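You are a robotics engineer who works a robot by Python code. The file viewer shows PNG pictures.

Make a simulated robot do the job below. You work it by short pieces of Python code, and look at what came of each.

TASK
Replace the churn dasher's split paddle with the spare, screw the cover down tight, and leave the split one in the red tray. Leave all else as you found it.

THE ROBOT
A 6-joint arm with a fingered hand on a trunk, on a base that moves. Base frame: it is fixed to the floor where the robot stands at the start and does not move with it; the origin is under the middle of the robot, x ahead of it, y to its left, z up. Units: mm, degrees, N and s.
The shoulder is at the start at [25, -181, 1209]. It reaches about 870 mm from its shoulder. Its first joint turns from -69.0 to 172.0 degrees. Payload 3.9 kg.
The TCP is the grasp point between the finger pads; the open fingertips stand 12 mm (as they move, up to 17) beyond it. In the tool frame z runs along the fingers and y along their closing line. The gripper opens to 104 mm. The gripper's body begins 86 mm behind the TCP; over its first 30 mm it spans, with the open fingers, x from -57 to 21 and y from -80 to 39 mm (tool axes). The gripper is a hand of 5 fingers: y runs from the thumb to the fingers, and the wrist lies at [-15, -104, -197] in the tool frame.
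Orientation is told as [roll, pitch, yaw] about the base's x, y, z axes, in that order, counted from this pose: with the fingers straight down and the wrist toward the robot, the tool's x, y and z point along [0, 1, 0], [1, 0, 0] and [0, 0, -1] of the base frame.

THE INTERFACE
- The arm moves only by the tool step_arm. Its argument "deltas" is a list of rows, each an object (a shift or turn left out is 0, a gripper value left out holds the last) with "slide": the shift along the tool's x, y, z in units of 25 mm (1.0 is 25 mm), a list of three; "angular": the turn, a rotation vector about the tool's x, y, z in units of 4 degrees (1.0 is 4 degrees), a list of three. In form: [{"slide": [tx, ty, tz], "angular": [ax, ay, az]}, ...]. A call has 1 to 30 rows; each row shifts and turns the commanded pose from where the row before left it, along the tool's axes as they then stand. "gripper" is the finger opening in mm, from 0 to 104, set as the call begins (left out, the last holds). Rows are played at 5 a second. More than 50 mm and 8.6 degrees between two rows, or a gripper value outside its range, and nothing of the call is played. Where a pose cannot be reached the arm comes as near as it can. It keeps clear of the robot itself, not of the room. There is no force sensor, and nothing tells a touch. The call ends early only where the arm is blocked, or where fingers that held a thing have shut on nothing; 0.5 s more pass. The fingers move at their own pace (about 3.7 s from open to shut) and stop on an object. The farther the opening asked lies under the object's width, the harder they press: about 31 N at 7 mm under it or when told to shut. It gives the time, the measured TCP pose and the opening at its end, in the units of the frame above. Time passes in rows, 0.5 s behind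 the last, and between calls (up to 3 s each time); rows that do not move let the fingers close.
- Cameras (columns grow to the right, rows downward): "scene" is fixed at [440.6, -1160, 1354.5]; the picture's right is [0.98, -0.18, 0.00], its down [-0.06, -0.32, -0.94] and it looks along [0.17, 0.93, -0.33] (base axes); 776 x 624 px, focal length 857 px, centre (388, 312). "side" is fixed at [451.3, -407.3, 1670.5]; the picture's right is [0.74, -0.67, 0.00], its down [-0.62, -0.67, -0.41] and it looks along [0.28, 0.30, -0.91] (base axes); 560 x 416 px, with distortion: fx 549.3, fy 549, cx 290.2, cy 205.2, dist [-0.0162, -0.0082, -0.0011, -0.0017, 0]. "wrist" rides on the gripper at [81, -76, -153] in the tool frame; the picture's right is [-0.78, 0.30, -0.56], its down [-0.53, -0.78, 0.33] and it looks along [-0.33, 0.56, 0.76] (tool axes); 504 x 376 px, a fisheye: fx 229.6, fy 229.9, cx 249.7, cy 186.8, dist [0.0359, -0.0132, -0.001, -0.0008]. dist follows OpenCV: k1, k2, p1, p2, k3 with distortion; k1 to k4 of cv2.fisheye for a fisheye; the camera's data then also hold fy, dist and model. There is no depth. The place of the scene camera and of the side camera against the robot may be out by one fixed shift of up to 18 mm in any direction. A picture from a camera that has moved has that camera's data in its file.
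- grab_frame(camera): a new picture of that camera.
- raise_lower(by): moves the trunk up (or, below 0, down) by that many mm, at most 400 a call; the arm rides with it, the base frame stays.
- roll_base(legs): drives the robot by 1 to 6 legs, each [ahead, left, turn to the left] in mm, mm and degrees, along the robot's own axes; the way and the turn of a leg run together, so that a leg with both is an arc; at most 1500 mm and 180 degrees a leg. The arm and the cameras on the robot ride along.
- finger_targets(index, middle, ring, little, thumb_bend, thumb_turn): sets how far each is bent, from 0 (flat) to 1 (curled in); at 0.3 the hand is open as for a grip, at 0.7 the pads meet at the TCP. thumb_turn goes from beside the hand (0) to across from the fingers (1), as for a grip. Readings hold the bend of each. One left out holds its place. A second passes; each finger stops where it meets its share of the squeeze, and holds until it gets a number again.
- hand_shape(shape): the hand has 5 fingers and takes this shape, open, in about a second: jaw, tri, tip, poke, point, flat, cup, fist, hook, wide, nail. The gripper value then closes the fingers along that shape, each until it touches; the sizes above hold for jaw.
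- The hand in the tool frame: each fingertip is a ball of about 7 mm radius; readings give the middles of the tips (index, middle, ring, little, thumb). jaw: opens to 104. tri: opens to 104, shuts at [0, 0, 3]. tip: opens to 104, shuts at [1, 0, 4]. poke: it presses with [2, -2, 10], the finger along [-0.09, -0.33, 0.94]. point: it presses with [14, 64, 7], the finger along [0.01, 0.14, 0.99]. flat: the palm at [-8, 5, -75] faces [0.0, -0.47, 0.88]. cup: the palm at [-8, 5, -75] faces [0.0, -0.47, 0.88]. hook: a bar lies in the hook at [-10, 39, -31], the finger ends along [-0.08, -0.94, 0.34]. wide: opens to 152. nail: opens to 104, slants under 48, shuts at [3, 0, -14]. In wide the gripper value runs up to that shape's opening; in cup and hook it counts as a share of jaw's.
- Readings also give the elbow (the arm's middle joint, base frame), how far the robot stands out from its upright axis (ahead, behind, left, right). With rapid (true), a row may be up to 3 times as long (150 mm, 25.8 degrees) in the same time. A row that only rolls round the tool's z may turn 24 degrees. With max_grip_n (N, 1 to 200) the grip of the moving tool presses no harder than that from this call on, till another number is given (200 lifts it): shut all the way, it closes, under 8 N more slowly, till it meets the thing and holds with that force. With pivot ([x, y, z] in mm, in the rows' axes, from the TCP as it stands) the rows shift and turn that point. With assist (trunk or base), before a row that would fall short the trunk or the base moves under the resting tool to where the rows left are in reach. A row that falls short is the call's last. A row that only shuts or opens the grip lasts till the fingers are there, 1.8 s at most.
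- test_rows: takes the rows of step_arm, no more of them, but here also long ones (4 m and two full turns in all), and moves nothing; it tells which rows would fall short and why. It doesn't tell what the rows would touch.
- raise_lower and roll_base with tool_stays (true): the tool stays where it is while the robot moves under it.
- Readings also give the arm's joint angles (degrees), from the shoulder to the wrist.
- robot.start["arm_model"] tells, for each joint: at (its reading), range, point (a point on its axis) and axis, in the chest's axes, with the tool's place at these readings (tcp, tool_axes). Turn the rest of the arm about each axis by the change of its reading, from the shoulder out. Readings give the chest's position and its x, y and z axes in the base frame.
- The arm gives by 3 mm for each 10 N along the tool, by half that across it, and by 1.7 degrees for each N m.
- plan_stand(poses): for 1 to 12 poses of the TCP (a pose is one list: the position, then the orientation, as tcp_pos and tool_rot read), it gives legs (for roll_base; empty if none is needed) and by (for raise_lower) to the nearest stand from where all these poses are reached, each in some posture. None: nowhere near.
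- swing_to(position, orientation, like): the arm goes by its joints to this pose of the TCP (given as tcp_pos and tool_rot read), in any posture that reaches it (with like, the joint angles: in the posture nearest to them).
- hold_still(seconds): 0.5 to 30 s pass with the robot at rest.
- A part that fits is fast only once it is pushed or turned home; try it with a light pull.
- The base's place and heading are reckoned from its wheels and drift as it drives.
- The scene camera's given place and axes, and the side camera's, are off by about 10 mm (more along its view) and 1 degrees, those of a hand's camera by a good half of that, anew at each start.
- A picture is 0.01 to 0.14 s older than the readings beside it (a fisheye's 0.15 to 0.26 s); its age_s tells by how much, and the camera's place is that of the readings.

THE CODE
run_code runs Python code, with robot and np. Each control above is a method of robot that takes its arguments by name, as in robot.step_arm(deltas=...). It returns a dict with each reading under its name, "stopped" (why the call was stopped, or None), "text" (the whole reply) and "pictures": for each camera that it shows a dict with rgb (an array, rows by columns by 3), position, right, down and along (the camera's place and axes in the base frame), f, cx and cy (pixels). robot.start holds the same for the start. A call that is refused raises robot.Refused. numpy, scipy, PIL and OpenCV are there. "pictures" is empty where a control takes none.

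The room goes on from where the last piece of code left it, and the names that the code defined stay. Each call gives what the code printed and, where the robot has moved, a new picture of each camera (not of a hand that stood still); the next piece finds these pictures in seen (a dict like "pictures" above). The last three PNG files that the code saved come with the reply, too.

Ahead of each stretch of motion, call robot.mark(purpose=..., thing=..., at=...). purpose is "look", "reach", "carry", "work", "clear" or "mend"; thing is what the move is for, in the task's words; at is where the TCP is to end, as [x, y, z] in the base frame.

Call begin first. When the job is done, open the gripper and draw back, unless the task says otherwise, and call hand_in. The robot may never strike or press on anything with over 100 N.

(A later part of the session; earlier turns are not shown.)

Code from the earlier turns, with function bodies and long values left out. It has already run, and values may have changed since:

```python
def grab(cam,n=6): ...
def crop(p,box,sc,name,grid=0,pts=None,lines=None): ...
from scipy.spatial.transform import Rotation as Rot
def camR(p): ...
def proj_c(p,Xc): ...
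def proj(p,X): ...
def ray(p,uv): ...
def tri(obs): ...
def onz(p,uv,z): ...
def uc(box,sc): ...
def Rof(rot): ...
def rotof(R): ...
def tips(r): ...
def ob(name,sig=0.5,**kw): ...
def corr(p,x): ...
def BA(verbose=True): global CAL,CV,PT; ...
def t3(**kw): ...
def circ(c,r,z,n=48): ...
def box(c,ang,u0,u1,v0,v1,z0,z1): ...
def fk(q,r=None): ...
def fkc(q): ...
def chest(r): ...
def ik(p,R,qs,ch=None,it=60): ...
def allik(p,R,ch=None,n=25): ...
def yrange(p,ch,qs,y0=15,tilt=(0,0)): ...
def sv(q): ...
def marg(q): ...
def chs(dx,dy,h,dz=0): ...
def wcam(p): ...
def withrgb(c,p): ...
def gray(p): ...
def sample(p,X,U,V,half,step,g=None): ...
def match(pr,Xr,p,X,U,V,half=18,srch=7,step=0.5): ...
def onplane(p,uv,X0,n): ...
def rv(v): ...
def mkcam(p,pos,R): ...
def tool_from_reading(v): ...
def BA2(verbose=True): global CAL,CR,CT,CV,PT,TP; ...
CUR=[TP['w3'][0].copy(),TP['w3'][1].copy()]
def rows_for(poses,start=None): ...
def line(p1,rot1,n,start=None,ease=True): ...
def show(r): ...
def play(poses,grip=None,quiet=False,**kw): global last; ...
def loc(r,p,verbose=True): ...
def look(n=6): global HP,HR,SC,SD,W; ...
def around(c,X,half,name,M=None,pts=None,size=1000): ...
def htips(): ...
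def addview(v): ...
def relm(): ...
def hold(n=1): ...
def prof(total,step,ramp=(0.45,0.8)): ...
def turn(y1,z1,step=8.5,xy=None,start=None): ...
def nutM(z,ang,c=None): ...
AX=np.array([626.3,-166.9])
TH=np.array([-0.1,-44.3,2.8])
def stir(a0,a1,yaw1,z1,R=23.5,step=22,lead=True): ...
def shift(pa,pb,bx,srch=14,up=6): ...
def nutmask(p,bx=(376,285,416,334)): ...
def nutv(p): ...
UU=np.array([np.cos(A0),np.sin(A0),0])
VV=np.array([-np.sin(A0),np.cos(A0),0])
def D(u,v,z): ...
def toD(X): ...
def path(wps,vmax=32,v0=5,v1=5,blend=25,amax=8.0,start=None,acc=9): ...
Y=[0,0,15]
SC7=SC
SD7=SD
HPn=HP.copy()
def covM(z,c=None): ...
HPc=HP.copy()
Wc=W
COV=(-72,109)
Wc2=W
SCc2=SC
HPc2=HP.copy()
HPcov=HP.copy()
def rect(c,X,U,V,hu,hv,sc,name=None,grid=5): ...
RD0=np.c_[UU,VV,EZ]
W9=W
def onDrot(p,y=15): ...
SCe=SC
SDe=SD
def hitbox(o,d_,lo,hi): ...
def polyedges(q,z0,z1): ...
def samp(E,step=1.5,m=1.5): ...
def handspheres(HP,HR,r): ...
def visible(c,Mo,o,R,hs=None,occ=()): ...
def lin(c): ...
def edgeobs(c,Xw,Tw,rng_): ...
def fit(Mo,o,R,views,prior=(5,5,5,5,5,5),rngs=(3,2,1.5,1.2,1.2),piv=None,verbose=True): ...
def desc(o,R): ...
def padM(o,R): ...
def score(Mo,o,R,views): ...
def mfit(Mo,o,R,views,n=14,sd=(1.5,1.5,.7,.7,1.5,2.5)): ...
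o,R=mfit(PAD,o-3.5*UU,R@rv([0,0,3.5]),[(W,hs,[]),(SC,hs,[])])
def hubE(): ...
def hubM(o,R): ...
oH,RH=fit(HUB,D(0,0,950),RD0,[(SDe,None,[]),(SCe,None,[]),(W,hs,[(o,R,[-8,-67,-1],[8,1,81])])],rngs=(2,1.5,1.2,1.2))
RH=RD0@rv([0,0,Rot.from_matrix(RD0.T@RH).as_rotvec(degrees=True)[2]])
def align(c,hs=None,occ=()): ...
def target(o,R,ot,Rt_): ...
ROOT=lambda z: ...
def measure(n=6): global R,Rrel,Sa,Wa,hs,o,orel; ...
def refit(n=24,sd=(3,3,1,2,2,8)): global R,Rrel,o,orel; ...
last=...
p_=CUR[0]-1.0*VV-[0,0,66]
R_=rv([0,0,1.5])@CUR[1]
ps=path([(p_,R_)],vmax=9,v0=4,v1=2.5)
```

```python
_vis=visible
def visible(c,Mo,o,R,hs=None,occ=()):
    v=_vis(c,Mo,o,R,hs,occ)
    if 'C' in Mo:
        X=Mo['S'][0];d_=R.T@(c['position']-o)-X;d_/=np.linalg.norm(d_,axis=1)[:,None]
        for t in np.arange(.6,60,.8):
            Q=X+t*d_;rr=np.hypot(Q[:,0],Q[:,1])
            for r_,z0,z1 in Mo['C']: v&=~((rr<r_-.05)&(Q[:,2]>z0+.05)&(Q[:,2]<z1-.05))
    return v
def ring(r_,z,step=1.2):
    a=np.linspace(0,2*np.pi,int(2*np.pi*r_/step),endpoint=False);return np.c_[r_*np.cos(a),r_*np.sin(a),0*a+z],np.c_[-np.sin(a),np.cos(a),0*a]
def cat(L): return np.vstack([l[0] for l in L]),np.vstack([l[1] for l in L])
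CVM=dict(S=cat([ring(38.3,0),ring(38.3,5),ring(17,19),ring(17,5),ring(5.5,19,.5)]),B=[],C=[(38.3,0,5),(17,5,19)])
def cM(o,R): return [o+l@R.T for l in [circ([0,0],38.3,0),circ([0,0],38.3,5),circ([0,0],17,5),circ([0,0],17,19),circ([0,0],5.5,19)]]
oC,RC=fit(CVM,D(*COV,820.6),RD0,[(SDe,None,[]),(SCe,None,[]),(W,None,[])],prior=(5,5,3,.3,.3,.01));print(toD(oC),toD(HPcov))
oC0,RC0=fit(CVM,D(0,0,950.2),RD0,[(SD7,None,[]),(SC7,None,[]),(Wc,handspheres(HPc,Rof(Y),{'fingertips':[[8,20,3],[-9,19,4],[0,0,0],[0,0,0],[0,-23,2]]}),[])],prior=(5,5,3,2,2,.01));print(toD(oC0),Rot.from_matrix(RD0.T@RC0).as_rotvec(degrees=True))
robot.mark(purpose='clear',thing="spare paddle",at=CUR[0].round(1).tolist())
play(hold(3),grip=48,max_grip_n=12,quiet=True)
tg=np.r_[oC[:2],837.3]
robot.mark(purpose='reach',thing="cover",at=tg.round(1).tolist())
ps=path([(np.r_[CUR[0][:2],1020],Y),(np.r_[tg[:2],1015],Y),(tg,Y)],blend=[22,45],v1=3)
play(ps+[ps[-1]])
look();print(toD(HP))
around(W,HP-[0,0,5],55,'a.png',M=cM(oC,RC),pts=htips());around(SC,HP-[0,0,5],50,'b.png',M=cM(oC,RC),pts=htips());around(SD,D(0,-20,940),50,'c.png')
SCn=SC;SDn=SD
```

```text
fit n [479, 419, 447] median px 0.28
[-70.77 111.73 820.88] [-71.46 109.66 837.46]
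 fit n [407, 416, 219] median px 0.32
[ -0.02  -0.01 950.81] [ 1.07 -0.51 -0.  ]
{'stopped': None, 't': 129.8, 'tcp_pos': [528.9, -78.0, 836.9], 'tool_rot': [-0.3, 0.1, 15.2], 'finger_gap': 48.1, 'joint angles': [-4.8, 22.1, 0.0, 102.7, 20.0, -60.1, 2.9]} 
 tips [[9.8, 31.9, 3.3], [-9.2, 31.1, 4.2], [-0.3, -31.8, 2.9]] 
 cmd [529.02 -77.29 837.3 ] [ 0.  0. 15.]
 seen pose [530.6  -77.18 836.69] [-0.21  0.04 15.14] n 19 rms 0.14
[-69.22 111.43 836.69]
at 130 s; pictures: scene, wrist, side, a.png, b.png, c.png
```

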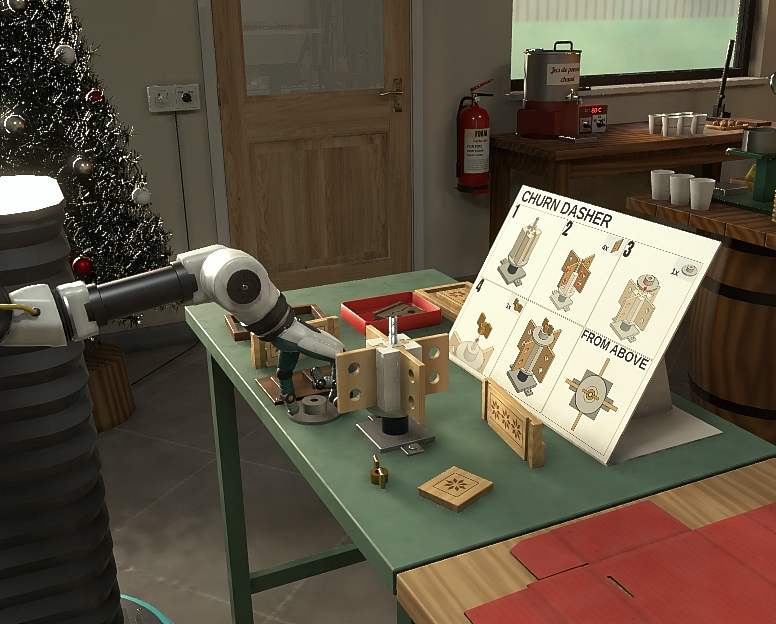

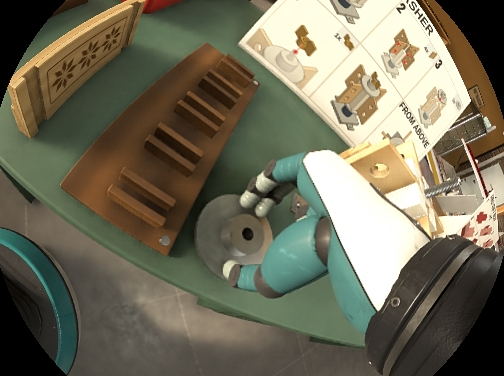

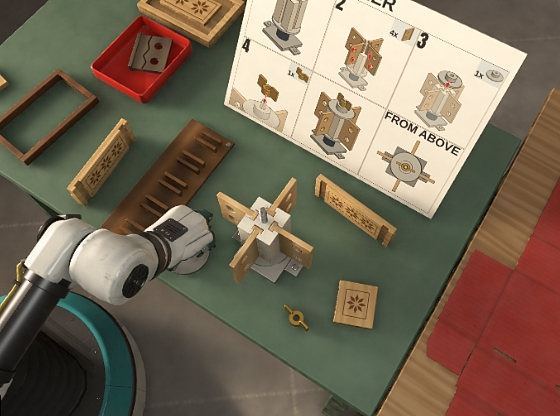

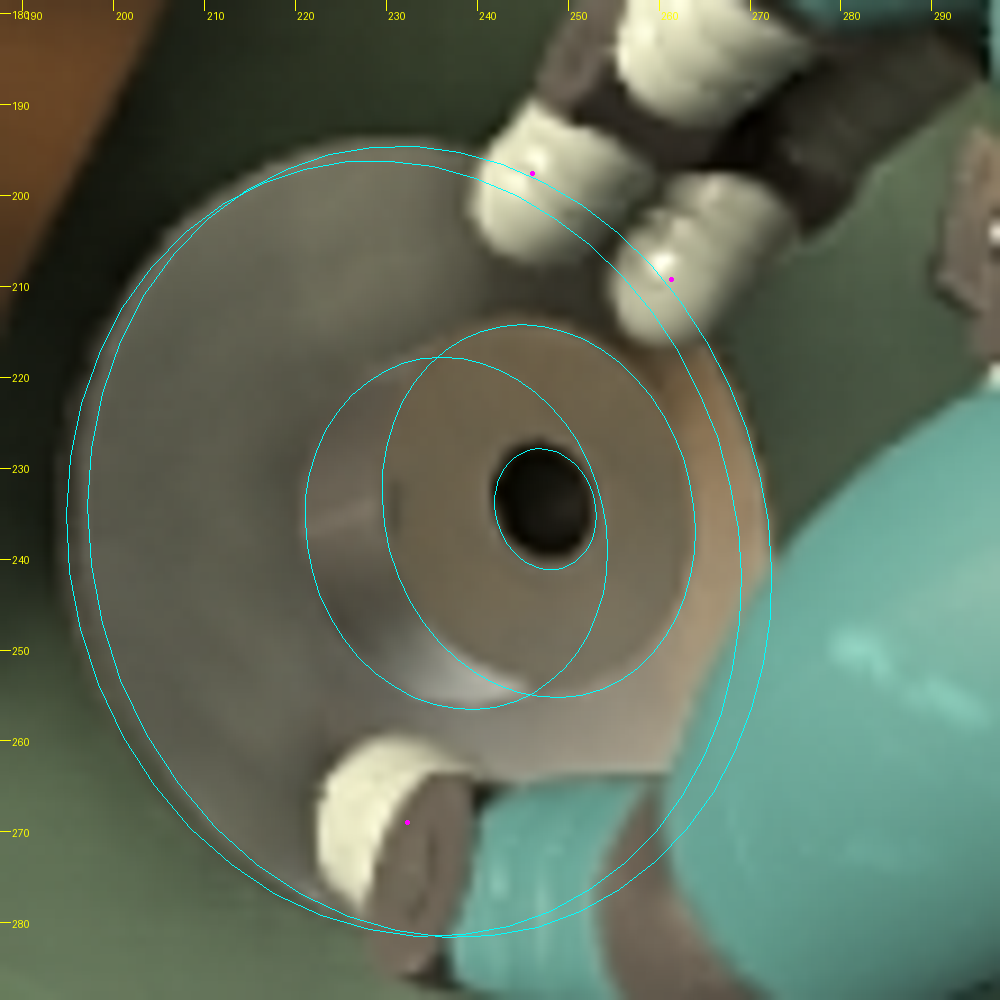

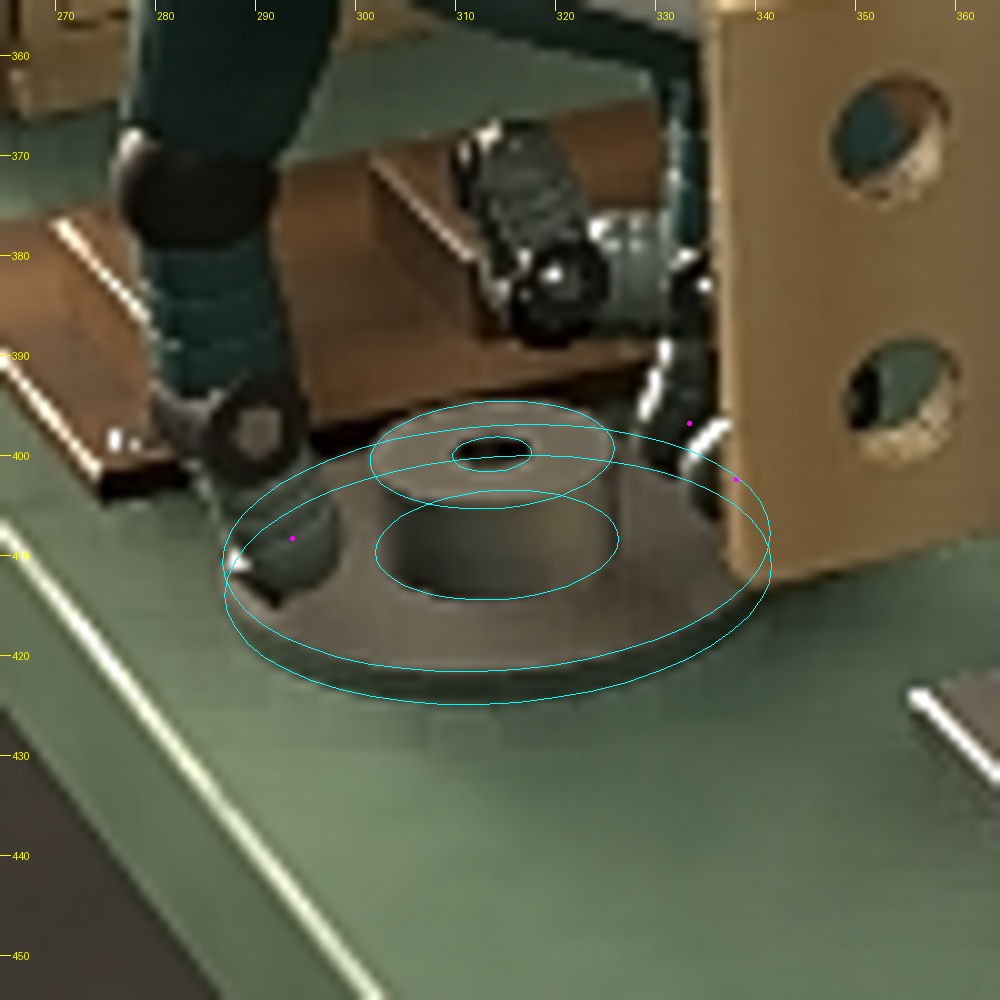

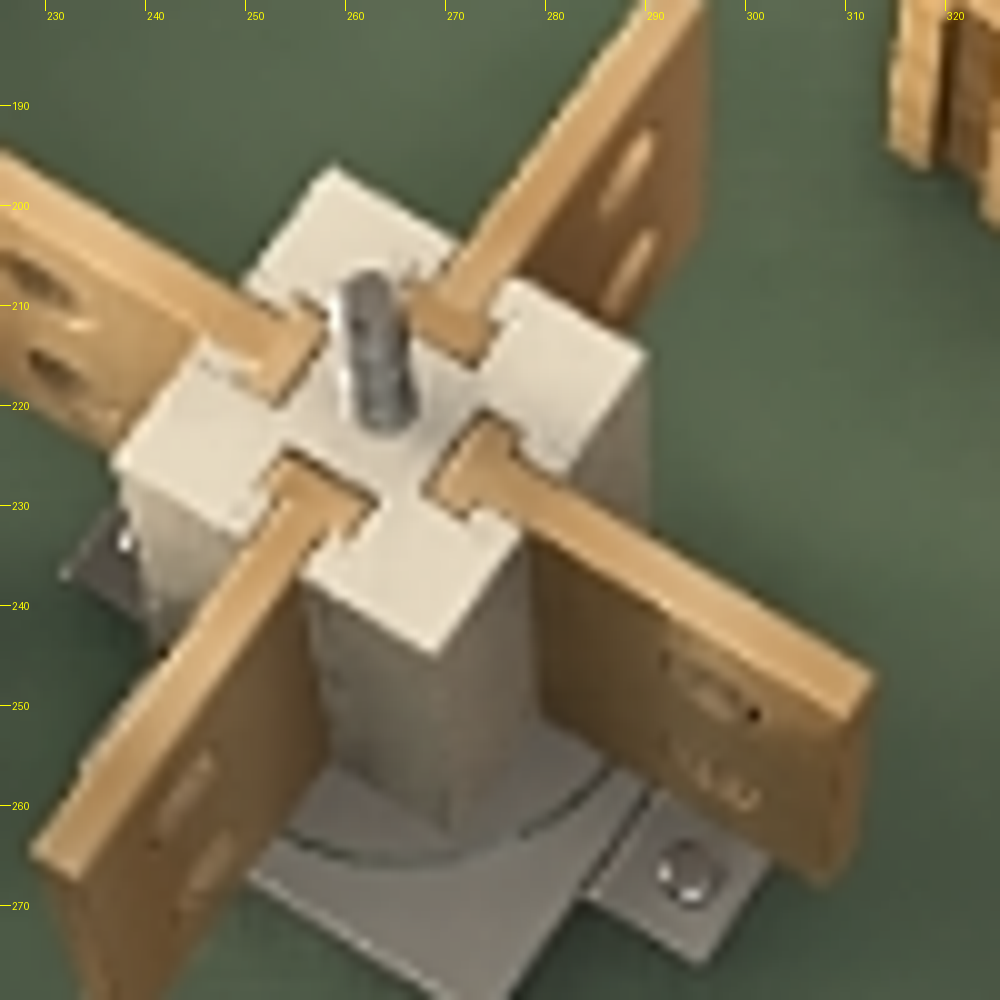

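```python
g=CUR[0]-0.6*UU+[0,0,0.6]
play([(g,Rof(Y))]*6,grip=0,max_grip_n=12)
tg=D(0,0,1012)
robot.mark(purpose='carry',thing="cover onto the stud",at=tg.round(1).tolist())
ps=path([(np.r_[g[:2],1030],Y),(D(0,0,1030),Y),(tg,Y)],blend=[45,14],v0=4,v1=2.5)
play(ps+[ps[-1]]*2)
def cmeasure(o0=None):
    global oc,Rc,Wa,Sa
    look();hs=handspheres(HP,HR,last);o0=HP-[0,0,16.5] if o0 is None else o0
    occ=[(o0,RD0,[-38,-38,0],[38,38,6]),(oH,RH,[-5,-80,-80],[5,0,0])]
    Wa=W;Sa=SC
    oc,Rc=mfit(CVM,o0,RD0,[(Wa,hs,[]),(Sa,hs,[])],n=6,sd=(1,1,1,1.5,1.5,0))
    print(' cover bottom centre',toD(oc),'top',toD(oc+19*Rc[:,2]),'tilt',np.degrees(RD0.T@Rc[:,2])[:2],'hand',toD(HP))
    M=cM(oc,Rc)+[circ(AX,5,987.7),circ(AX,5,950)]
    around(Wa,oc+[0,0,8],50,'a.png',M=M);around(Sa,oc,45,'b.png',M=M)
o_,R_=fit(CVM,D(0,0,950.5),RD0,[(SC7,None,[]),(Wc,handspheres(HPc,Rof(Y),{'fingertips':[[8,20,3],[-9,19,4],[0,0,0],[0,0,0],[0,-23,2]]}),[])]);print('seated ref',toD(o_),np.degrees(RD0.T@R_[:,2])[:2])
o_,R_=fit(CVM,D(0,0,999),RD0,[(SCc2,handspheres(HPc2,Rof(Y),last),[]),(Wc2,handspheres(HPc2,Rof(Y),last),[])]);print('lifted ref',toD(o_),np.degrees(RD0.T@R_[:,2])[:2],toD(HPc2))
cmeasure()
```

```text
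{'stopped': None, 't': 132.7, 'tcp_pos': [529.0, -78.5, 836.8], 'tool_rot': [-0.2, 0.0, 15.1], 'finger_gap': 26.2, 'joint angles': [-5.1, 22.3, 0.0, 103.0, 20.1, -59.9, 3.1]} 
 tips [[8.3, 19.9, 4.1], [-9.2, 18.3, 4.3], [0.7, -22.1, 3.1]] 
 cmd [528.44 -77.45 837.9 ] [ 0.  0. 15.]
{'stopped': None, 't': 136.2, 'tcp_pos': [626.5, -167.6, 1010.3], 'tool_rot': [-0.2, 0.1, 15.1], 'finger_gap': 26.2, 'joint angles': [15.1, 44.7, 0.0, 99.6, 43.5, -75.0, 4.7]} 
 tips [[8.3, 19.9, 4.1], [-9.2, 18.3, 4.3], [1.4, -21.8, 3.4]] 
 cmd [ 626.3 -166.9 1012. ] [ 0.  0. 15.]
 fit n [412, 234] median px 0.32
seated ref [ -0.23  -0.25 950.68] [-0.42 -0.69]
 fit n [369, 287] median px 0.32
lifted ref [  0.13   0.9  999.7 ] [-0.73 -1.26] [   0.81    0.33 1015.77]
 seen pose [ 626.63 -166.79 1010.25] [-0.14  0.14 15.19] n 23 rms 0.10
 scores [338, 336, 333, 333, 333, 328]
 cover bottom centre [  0.07   1.1  993.41] top [   0.12    1.17 1012.41] tilt [0.17 0.2 ] hand [   0.35    0.02 1010.25]
at 136 s; pictures: scene, wrist, side, a.png, b.png
```

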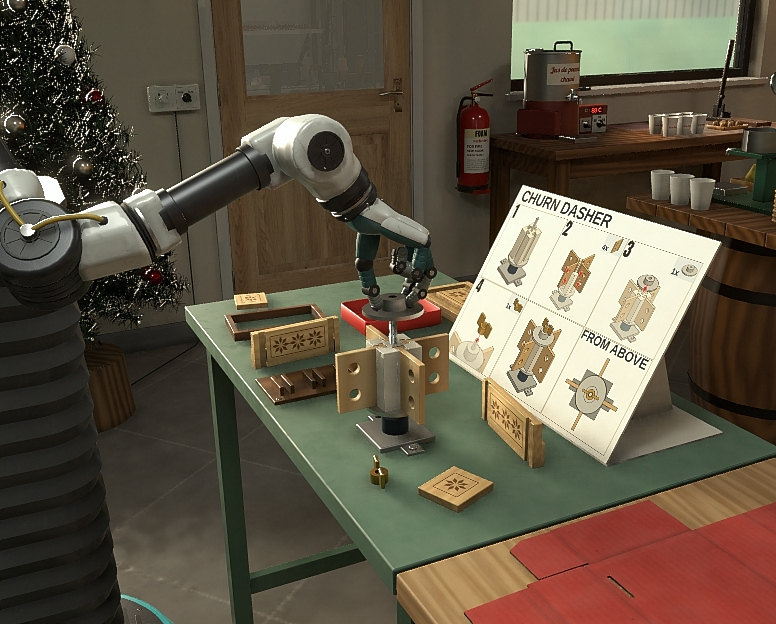

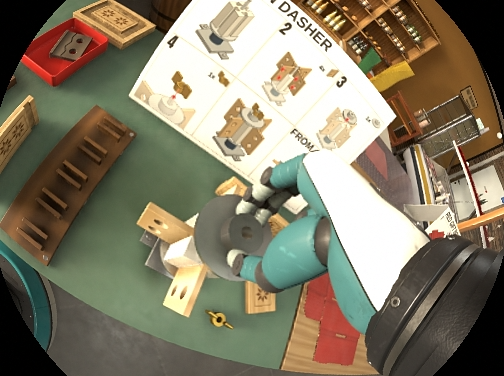

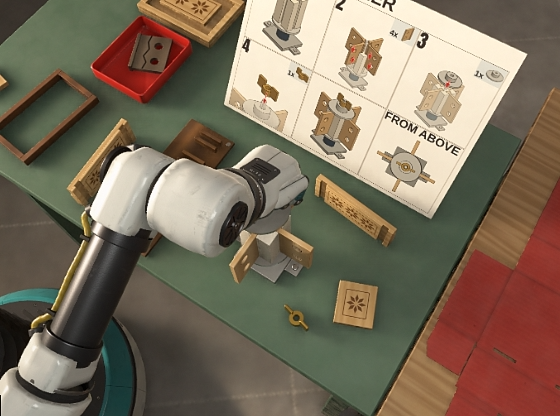

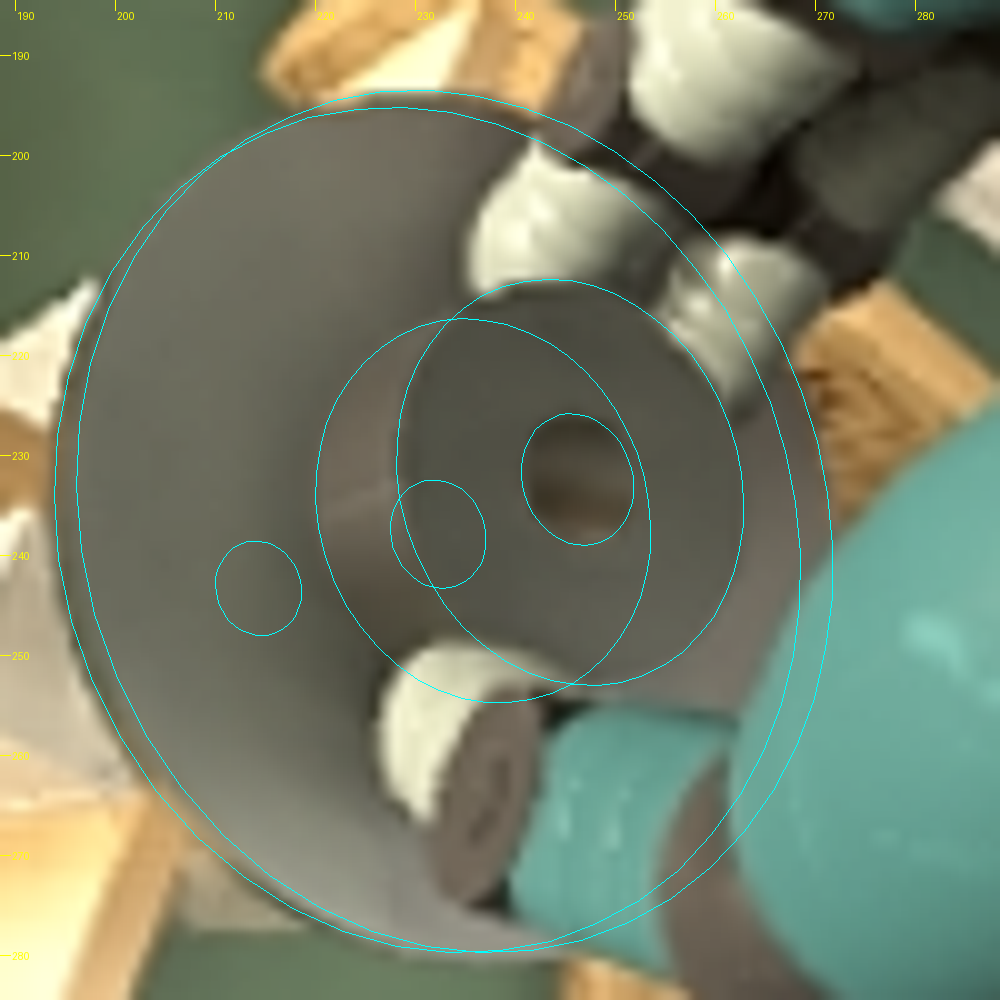

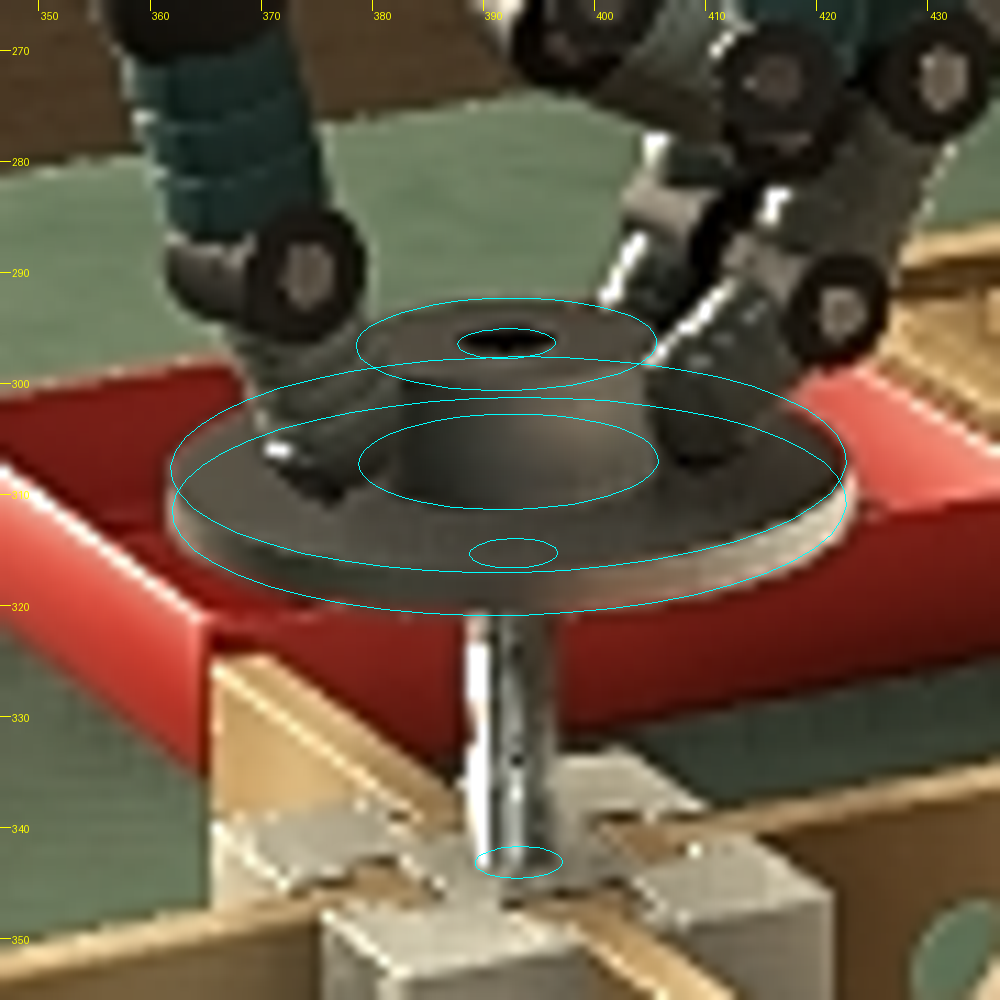

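```python
p_=CUR[0]-0.2*UU-1.1*VV
robot.mark(purpose='carry',thing="cover onto the stud",at=D(0,0,967).round(1).tolist())
play([(p_-[0,0,z_],CUR[1]) for z_ in(2,4,6,8,9.5,9.5)])
cmeasure()
```

```text
{'stopped': None, 't': 137.6, 'tcp_pos': [628.6, -169.1, 1001.9], 'tool_rot': [-0.2, 0.2, 15.1], 'finger_gap': 26.2, 'joint angles': [14.7, 44.1, 0.0, 98.8, 43.0, -74.1, 4.1]} 
 tips [[8.3, 19.9, 4.1], [-9.2, 18.3, 4.3], [1.4, -21.8, 3.4]] 
 cmd [ 626.39 -168.01 1002.5 ] [ 0.  0. 15.]
 seen pose [ 626.9  -167.33 1002.5 ] [-0.09  0.14 15.2 ] n 22 rms 0.10
 scores [325, 319, 316, 316, 313, 310]
 cover bottom centre [  0.44   0.41 985.22] top [   0.33    0.43 1004.22] tilt [-0.32  0.05] hand [   0.47   -0.58 1002.5 ]
at 138 s; pictures: scene, wrist, side, a.png, b.png
```

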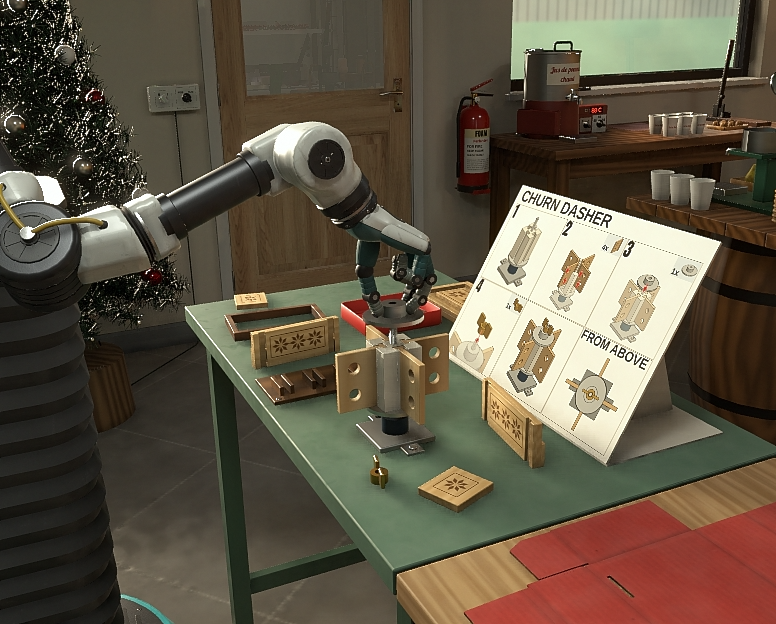

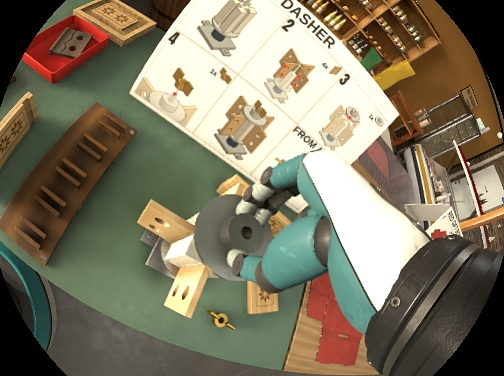

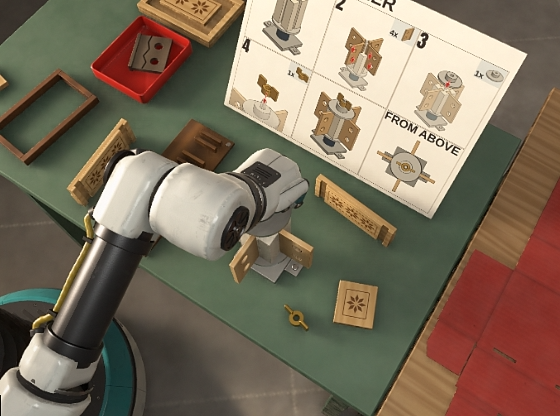

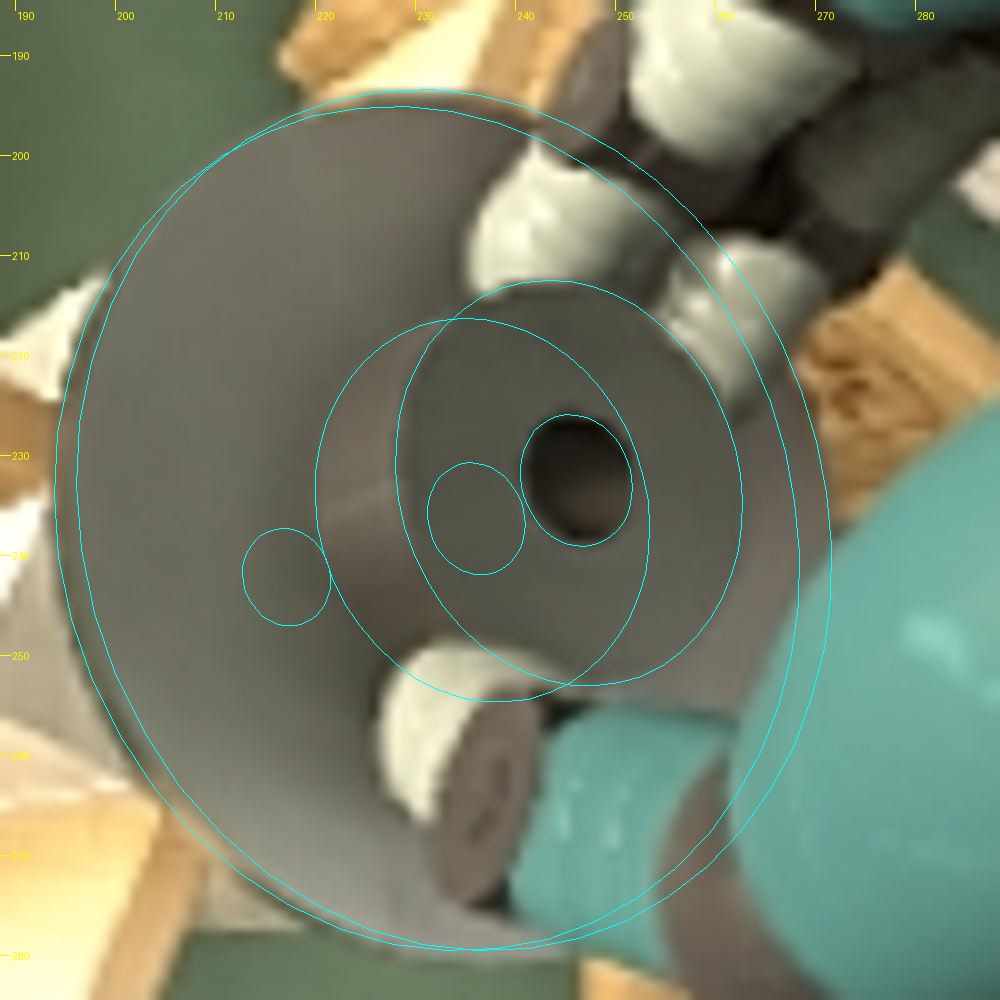

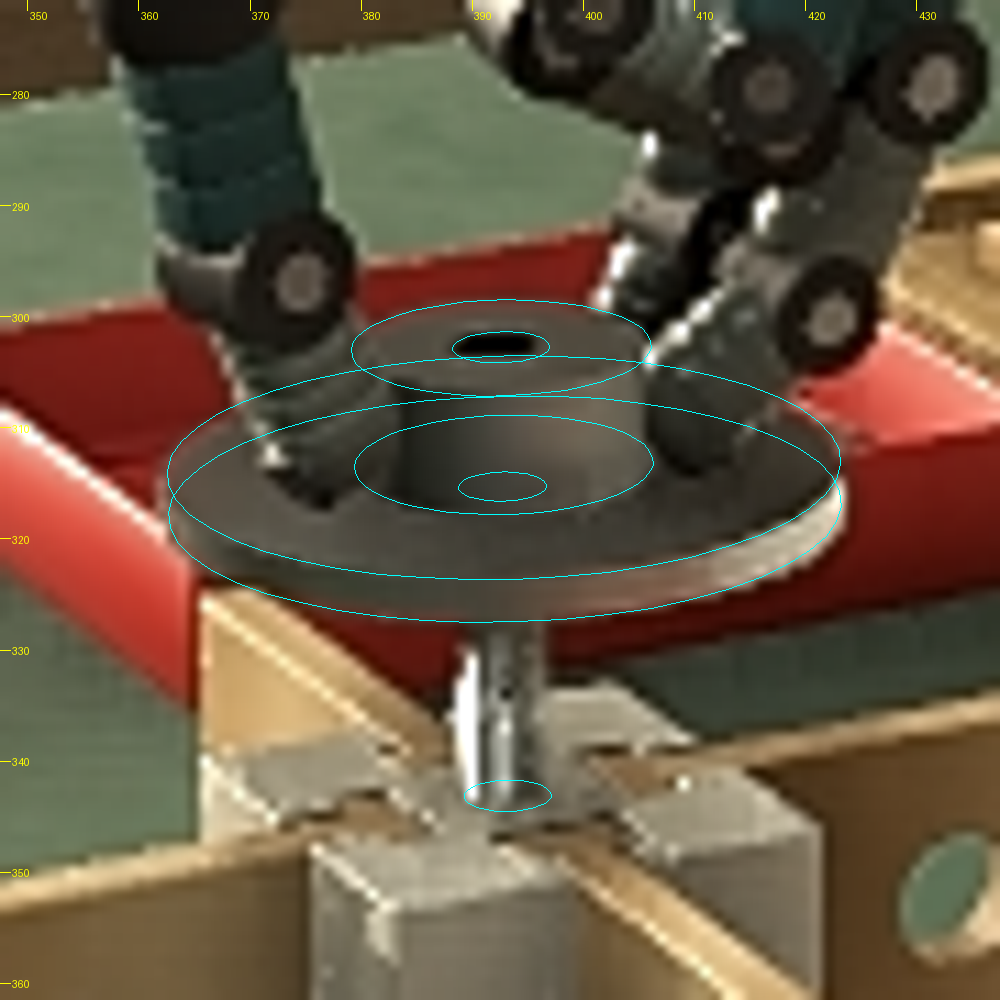

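```python
ps=path([(CUR[0]-0.3*UU-0.2*VV-[0,0,35.5],CUR[1])],vmax=8,v0=4,v1=2.5)
play(ps)
cmeasure(D(0,0,950.7))
# nut model and its place on the table
def wingE(sg): return polyedges([(-2,sg*8),(2,sg*8),(2,sg*24),(-2,sg*24)],3,21)
NM=dict(S=cat([ring(10.3,0,.7),ring(10.3,12,.7),ring(5.2,12,.5),samp(wingE(1)+wingE(-1),1.0,1.0)]),B=[([-2,8,3],[2,24,21]),([-2,-24,3],[2,-8,21])],C=[(10.3,0,12)])
def nM(o,R): return [o+l@R.T for l in [circ([0,0],10.3,0),circ([0,0],10.3,12),circ([0,0],5.2,12)]+[np.array(e,float) for e in wingE(1)+wingE(-1)]]
oN,RN=mfit(NM,np.r_[HPn[:2]+4*UU[:2],820.7],RD0@rv([0,0,-14]),[(SDn,None,[]),(SCn,None,[]),(W,None,[]),(W9,None,[])],n=10,sd=(1.5,1.5,.3,.3,.3,4));print(toD(oN),Rot.from_matrix(RD0.T@RN).as_rotvec(degrees=True))
around(SDn,oN,22,'c.png',M=nM(oN,RN))
```

```text
{'stopped': None, 't': 138.8, 'tcp_pos': [626.2, -168.9, 967.7], 'tool_rot': [-0.2, 0.0, 15.1], 'finger_gap': 26.2, 'joint angles': [12.8, 41.6, 0.0, 95.9, 41.0, -70.2, 1.8]} 
 tips [[8.3, 19.9, 4.1], [-9.2, 18.3, 4.3], [0.6, -22.1, 3.0]] 
 cmd [ 626.15 -168.29  967.  ] [ 0.  0. 15.]
 seen pose [ 625.58 -167.68  969.09] [-0.13  0.06 15.15] n 20 rms 0.08
 scores [264, 262, 260, 259, 256, 253]
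 cover bottom centre [ -0.62   0.45 951.29] top [ -0.69  -0.07 970.28] tilt [-0.19 -1.55] hand [ -0.9   -0.56 969.09]
 scores [579, 579, 577, 576, 575, 575, 574, 570, 562, 495]
[-68.79 -97.   819.91] [ -0.1   -1.35 -14.98]
at 139 s; pictures: scene, wrist, side, a.png, b.png, c.png
```

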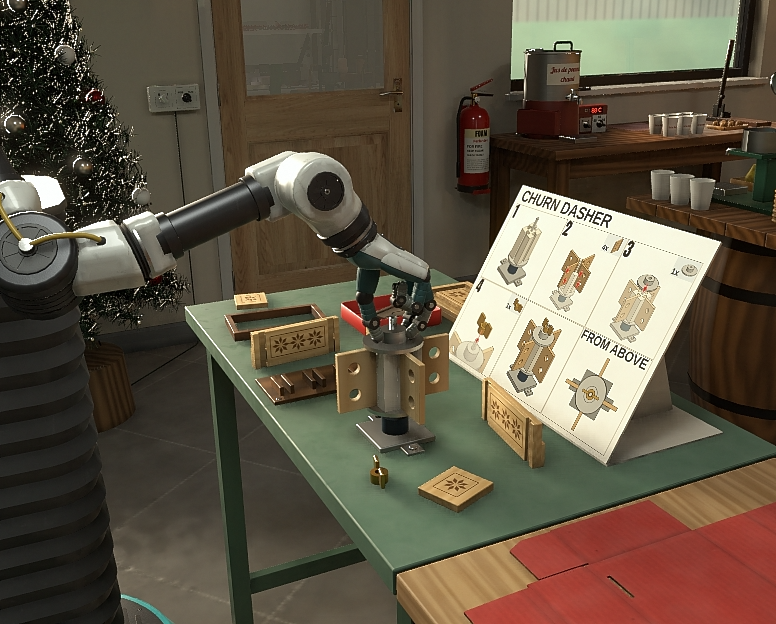

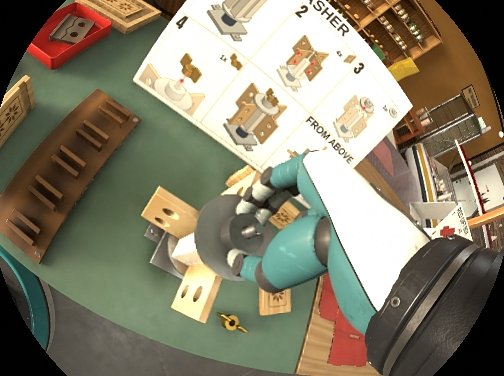

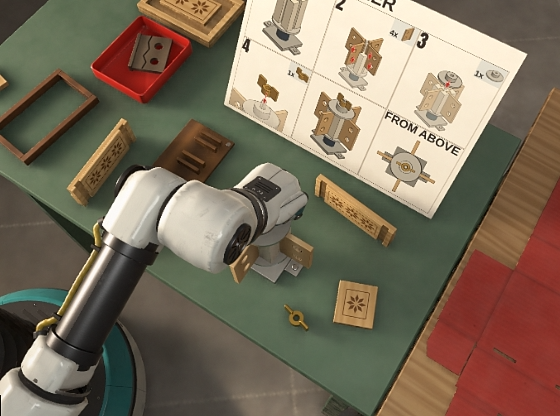

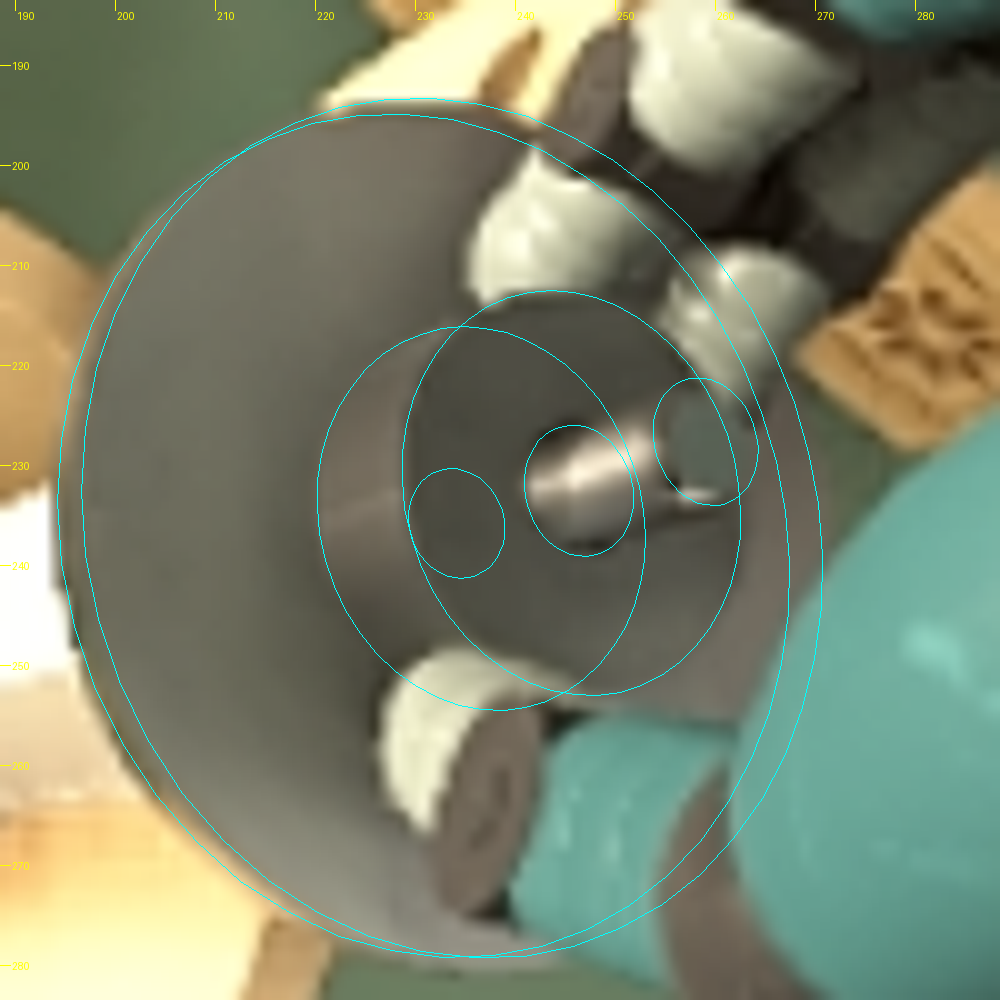

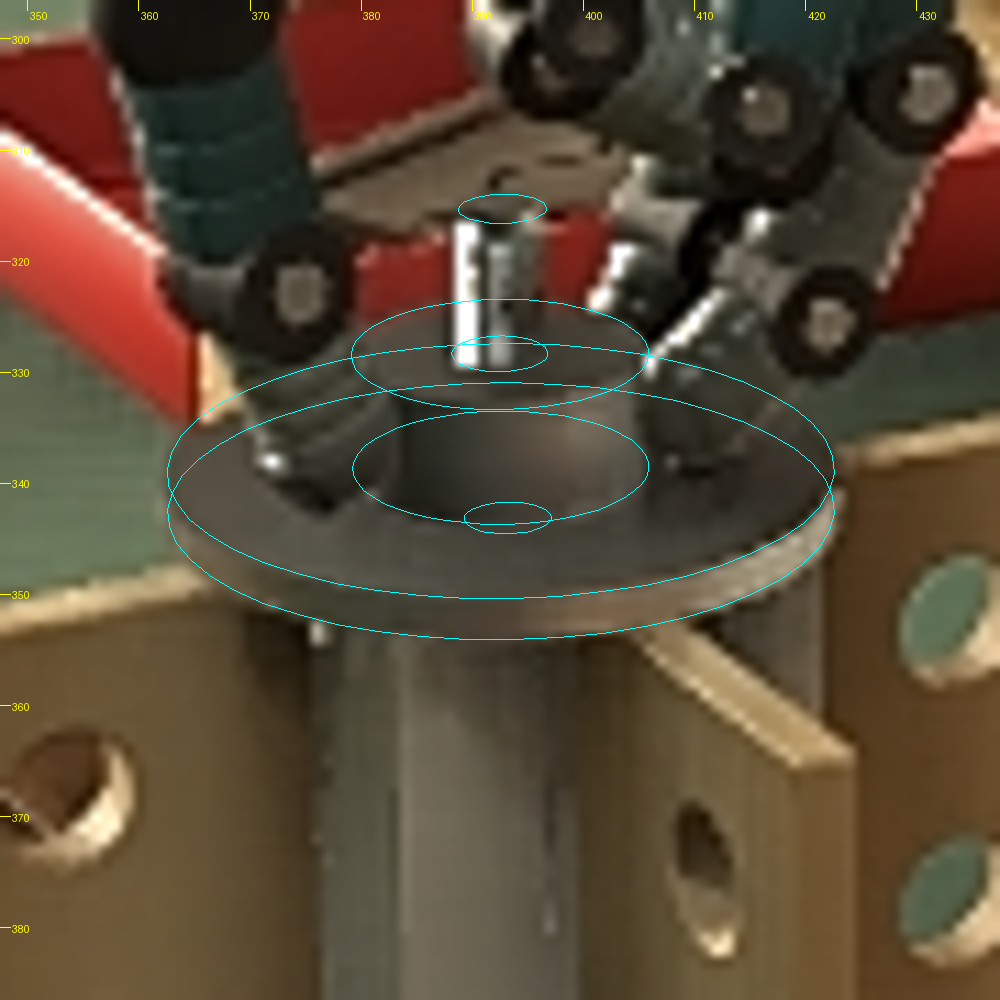

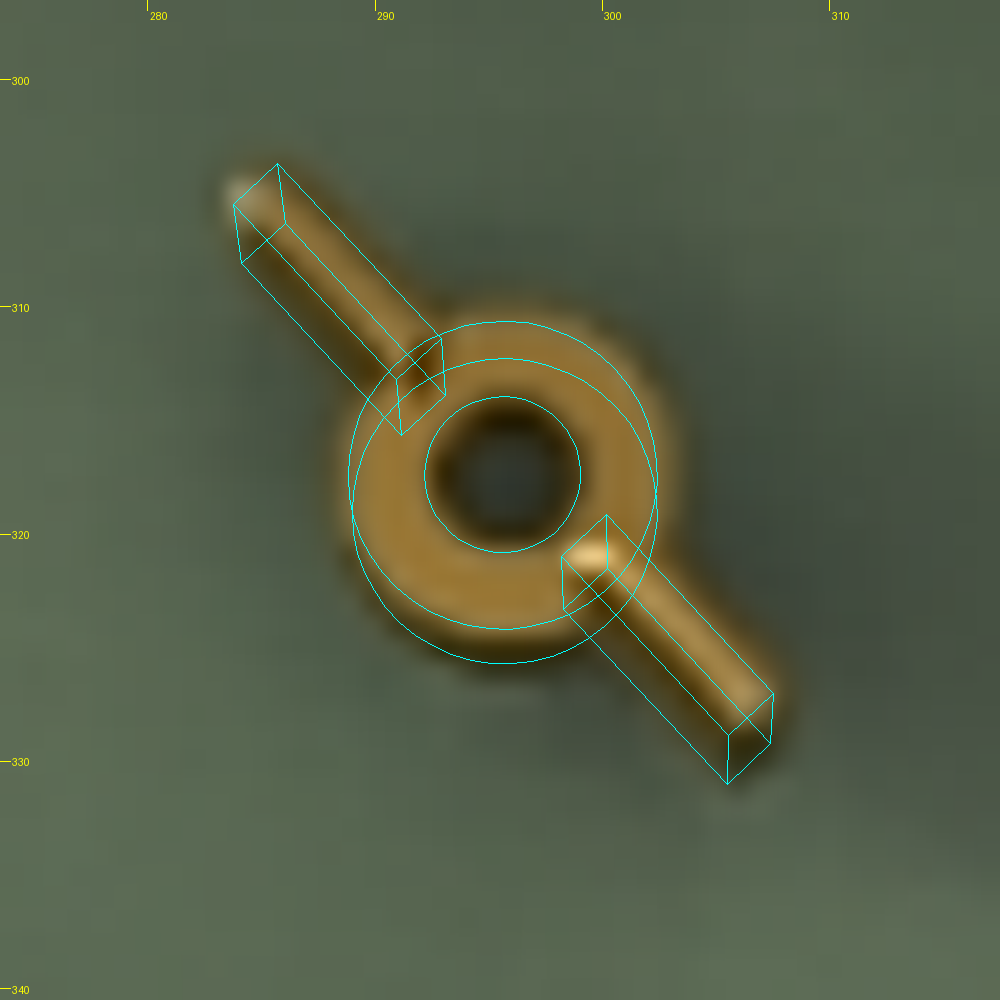

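```python
print(CUR, oN, toD(oN), TH)
print(last['text'])
```

```text
[array([ 626.15, -168.29,  967.  ]), array([[-0.26,  0.97,  0.  ],
       [ 0.97,  0.26,  0.  ],
       [ 0.  ,  0.  , -1.  ]])] [ 584.96 -278.39  819.91] [-68.79 -97.   819.91] [ -0.1 -44.3   2.8]
t: 138.8
tcp_pos: [626.2, -168.9, 967.7]
tool_rot: [-0.2, 0.0, 15.1]
finger_gap: 26.2
shape: tri
bend: [0.6, 0.61, 1.0, 1.0, 0.59, 1.0]
fingertips: [[8.3, 19.9, 4.1], [-9.2, 18.3, 4.3], [-24.3, -5.3, -65.3], [-37.0, -5.9, -71.4], [0.6, -22.1, 3.0]]
joint angles: [12.8, 41.6, 0.0, 95.9, 41.0, -70.2, 1.8]
elbow: [218.6, -215.5, 1099.0]
joints allow a turn about the tool's z of: [160.0, -80.0]
trunk travel left (down, up): [-435.0, 22.0]
robot x, y, heading: [36.5, 151.4, 12.8]
stands out: [557.0, 324.0, 284.0, 509.0]
chest position: [11.8, 143.4, 1332.0]
chest axes: [[0.9746, 0.224, -0.0026], [-0.2239, 0.9746, 0.0039], [0.0034, -0.0032, 1.0]]
at 139 s; pictures: none, as the robot has not moved
```

```python
look()
from PIL import Image
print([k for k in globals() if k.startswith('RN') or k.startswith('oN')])
Image.fromarray(SC['rgb'].astype(np.uint8)).resize((1164,936),Image.LANCZOS).save('a.png')
Image.fromarray(W['rgb'].astype(np.uint8)).resize((1008,752),Image.LANCZOS).save('b.png')
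Image.fromarray(SD['rgb'].astype(np.uint8)).resize((1120,832),Image.LANCZOS).save('c.png')
```

```text
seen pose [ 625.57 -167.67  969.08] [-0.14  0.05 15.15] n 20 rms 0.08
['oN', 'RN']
at 139 s; pictures: a.png, b.png, c.png
```

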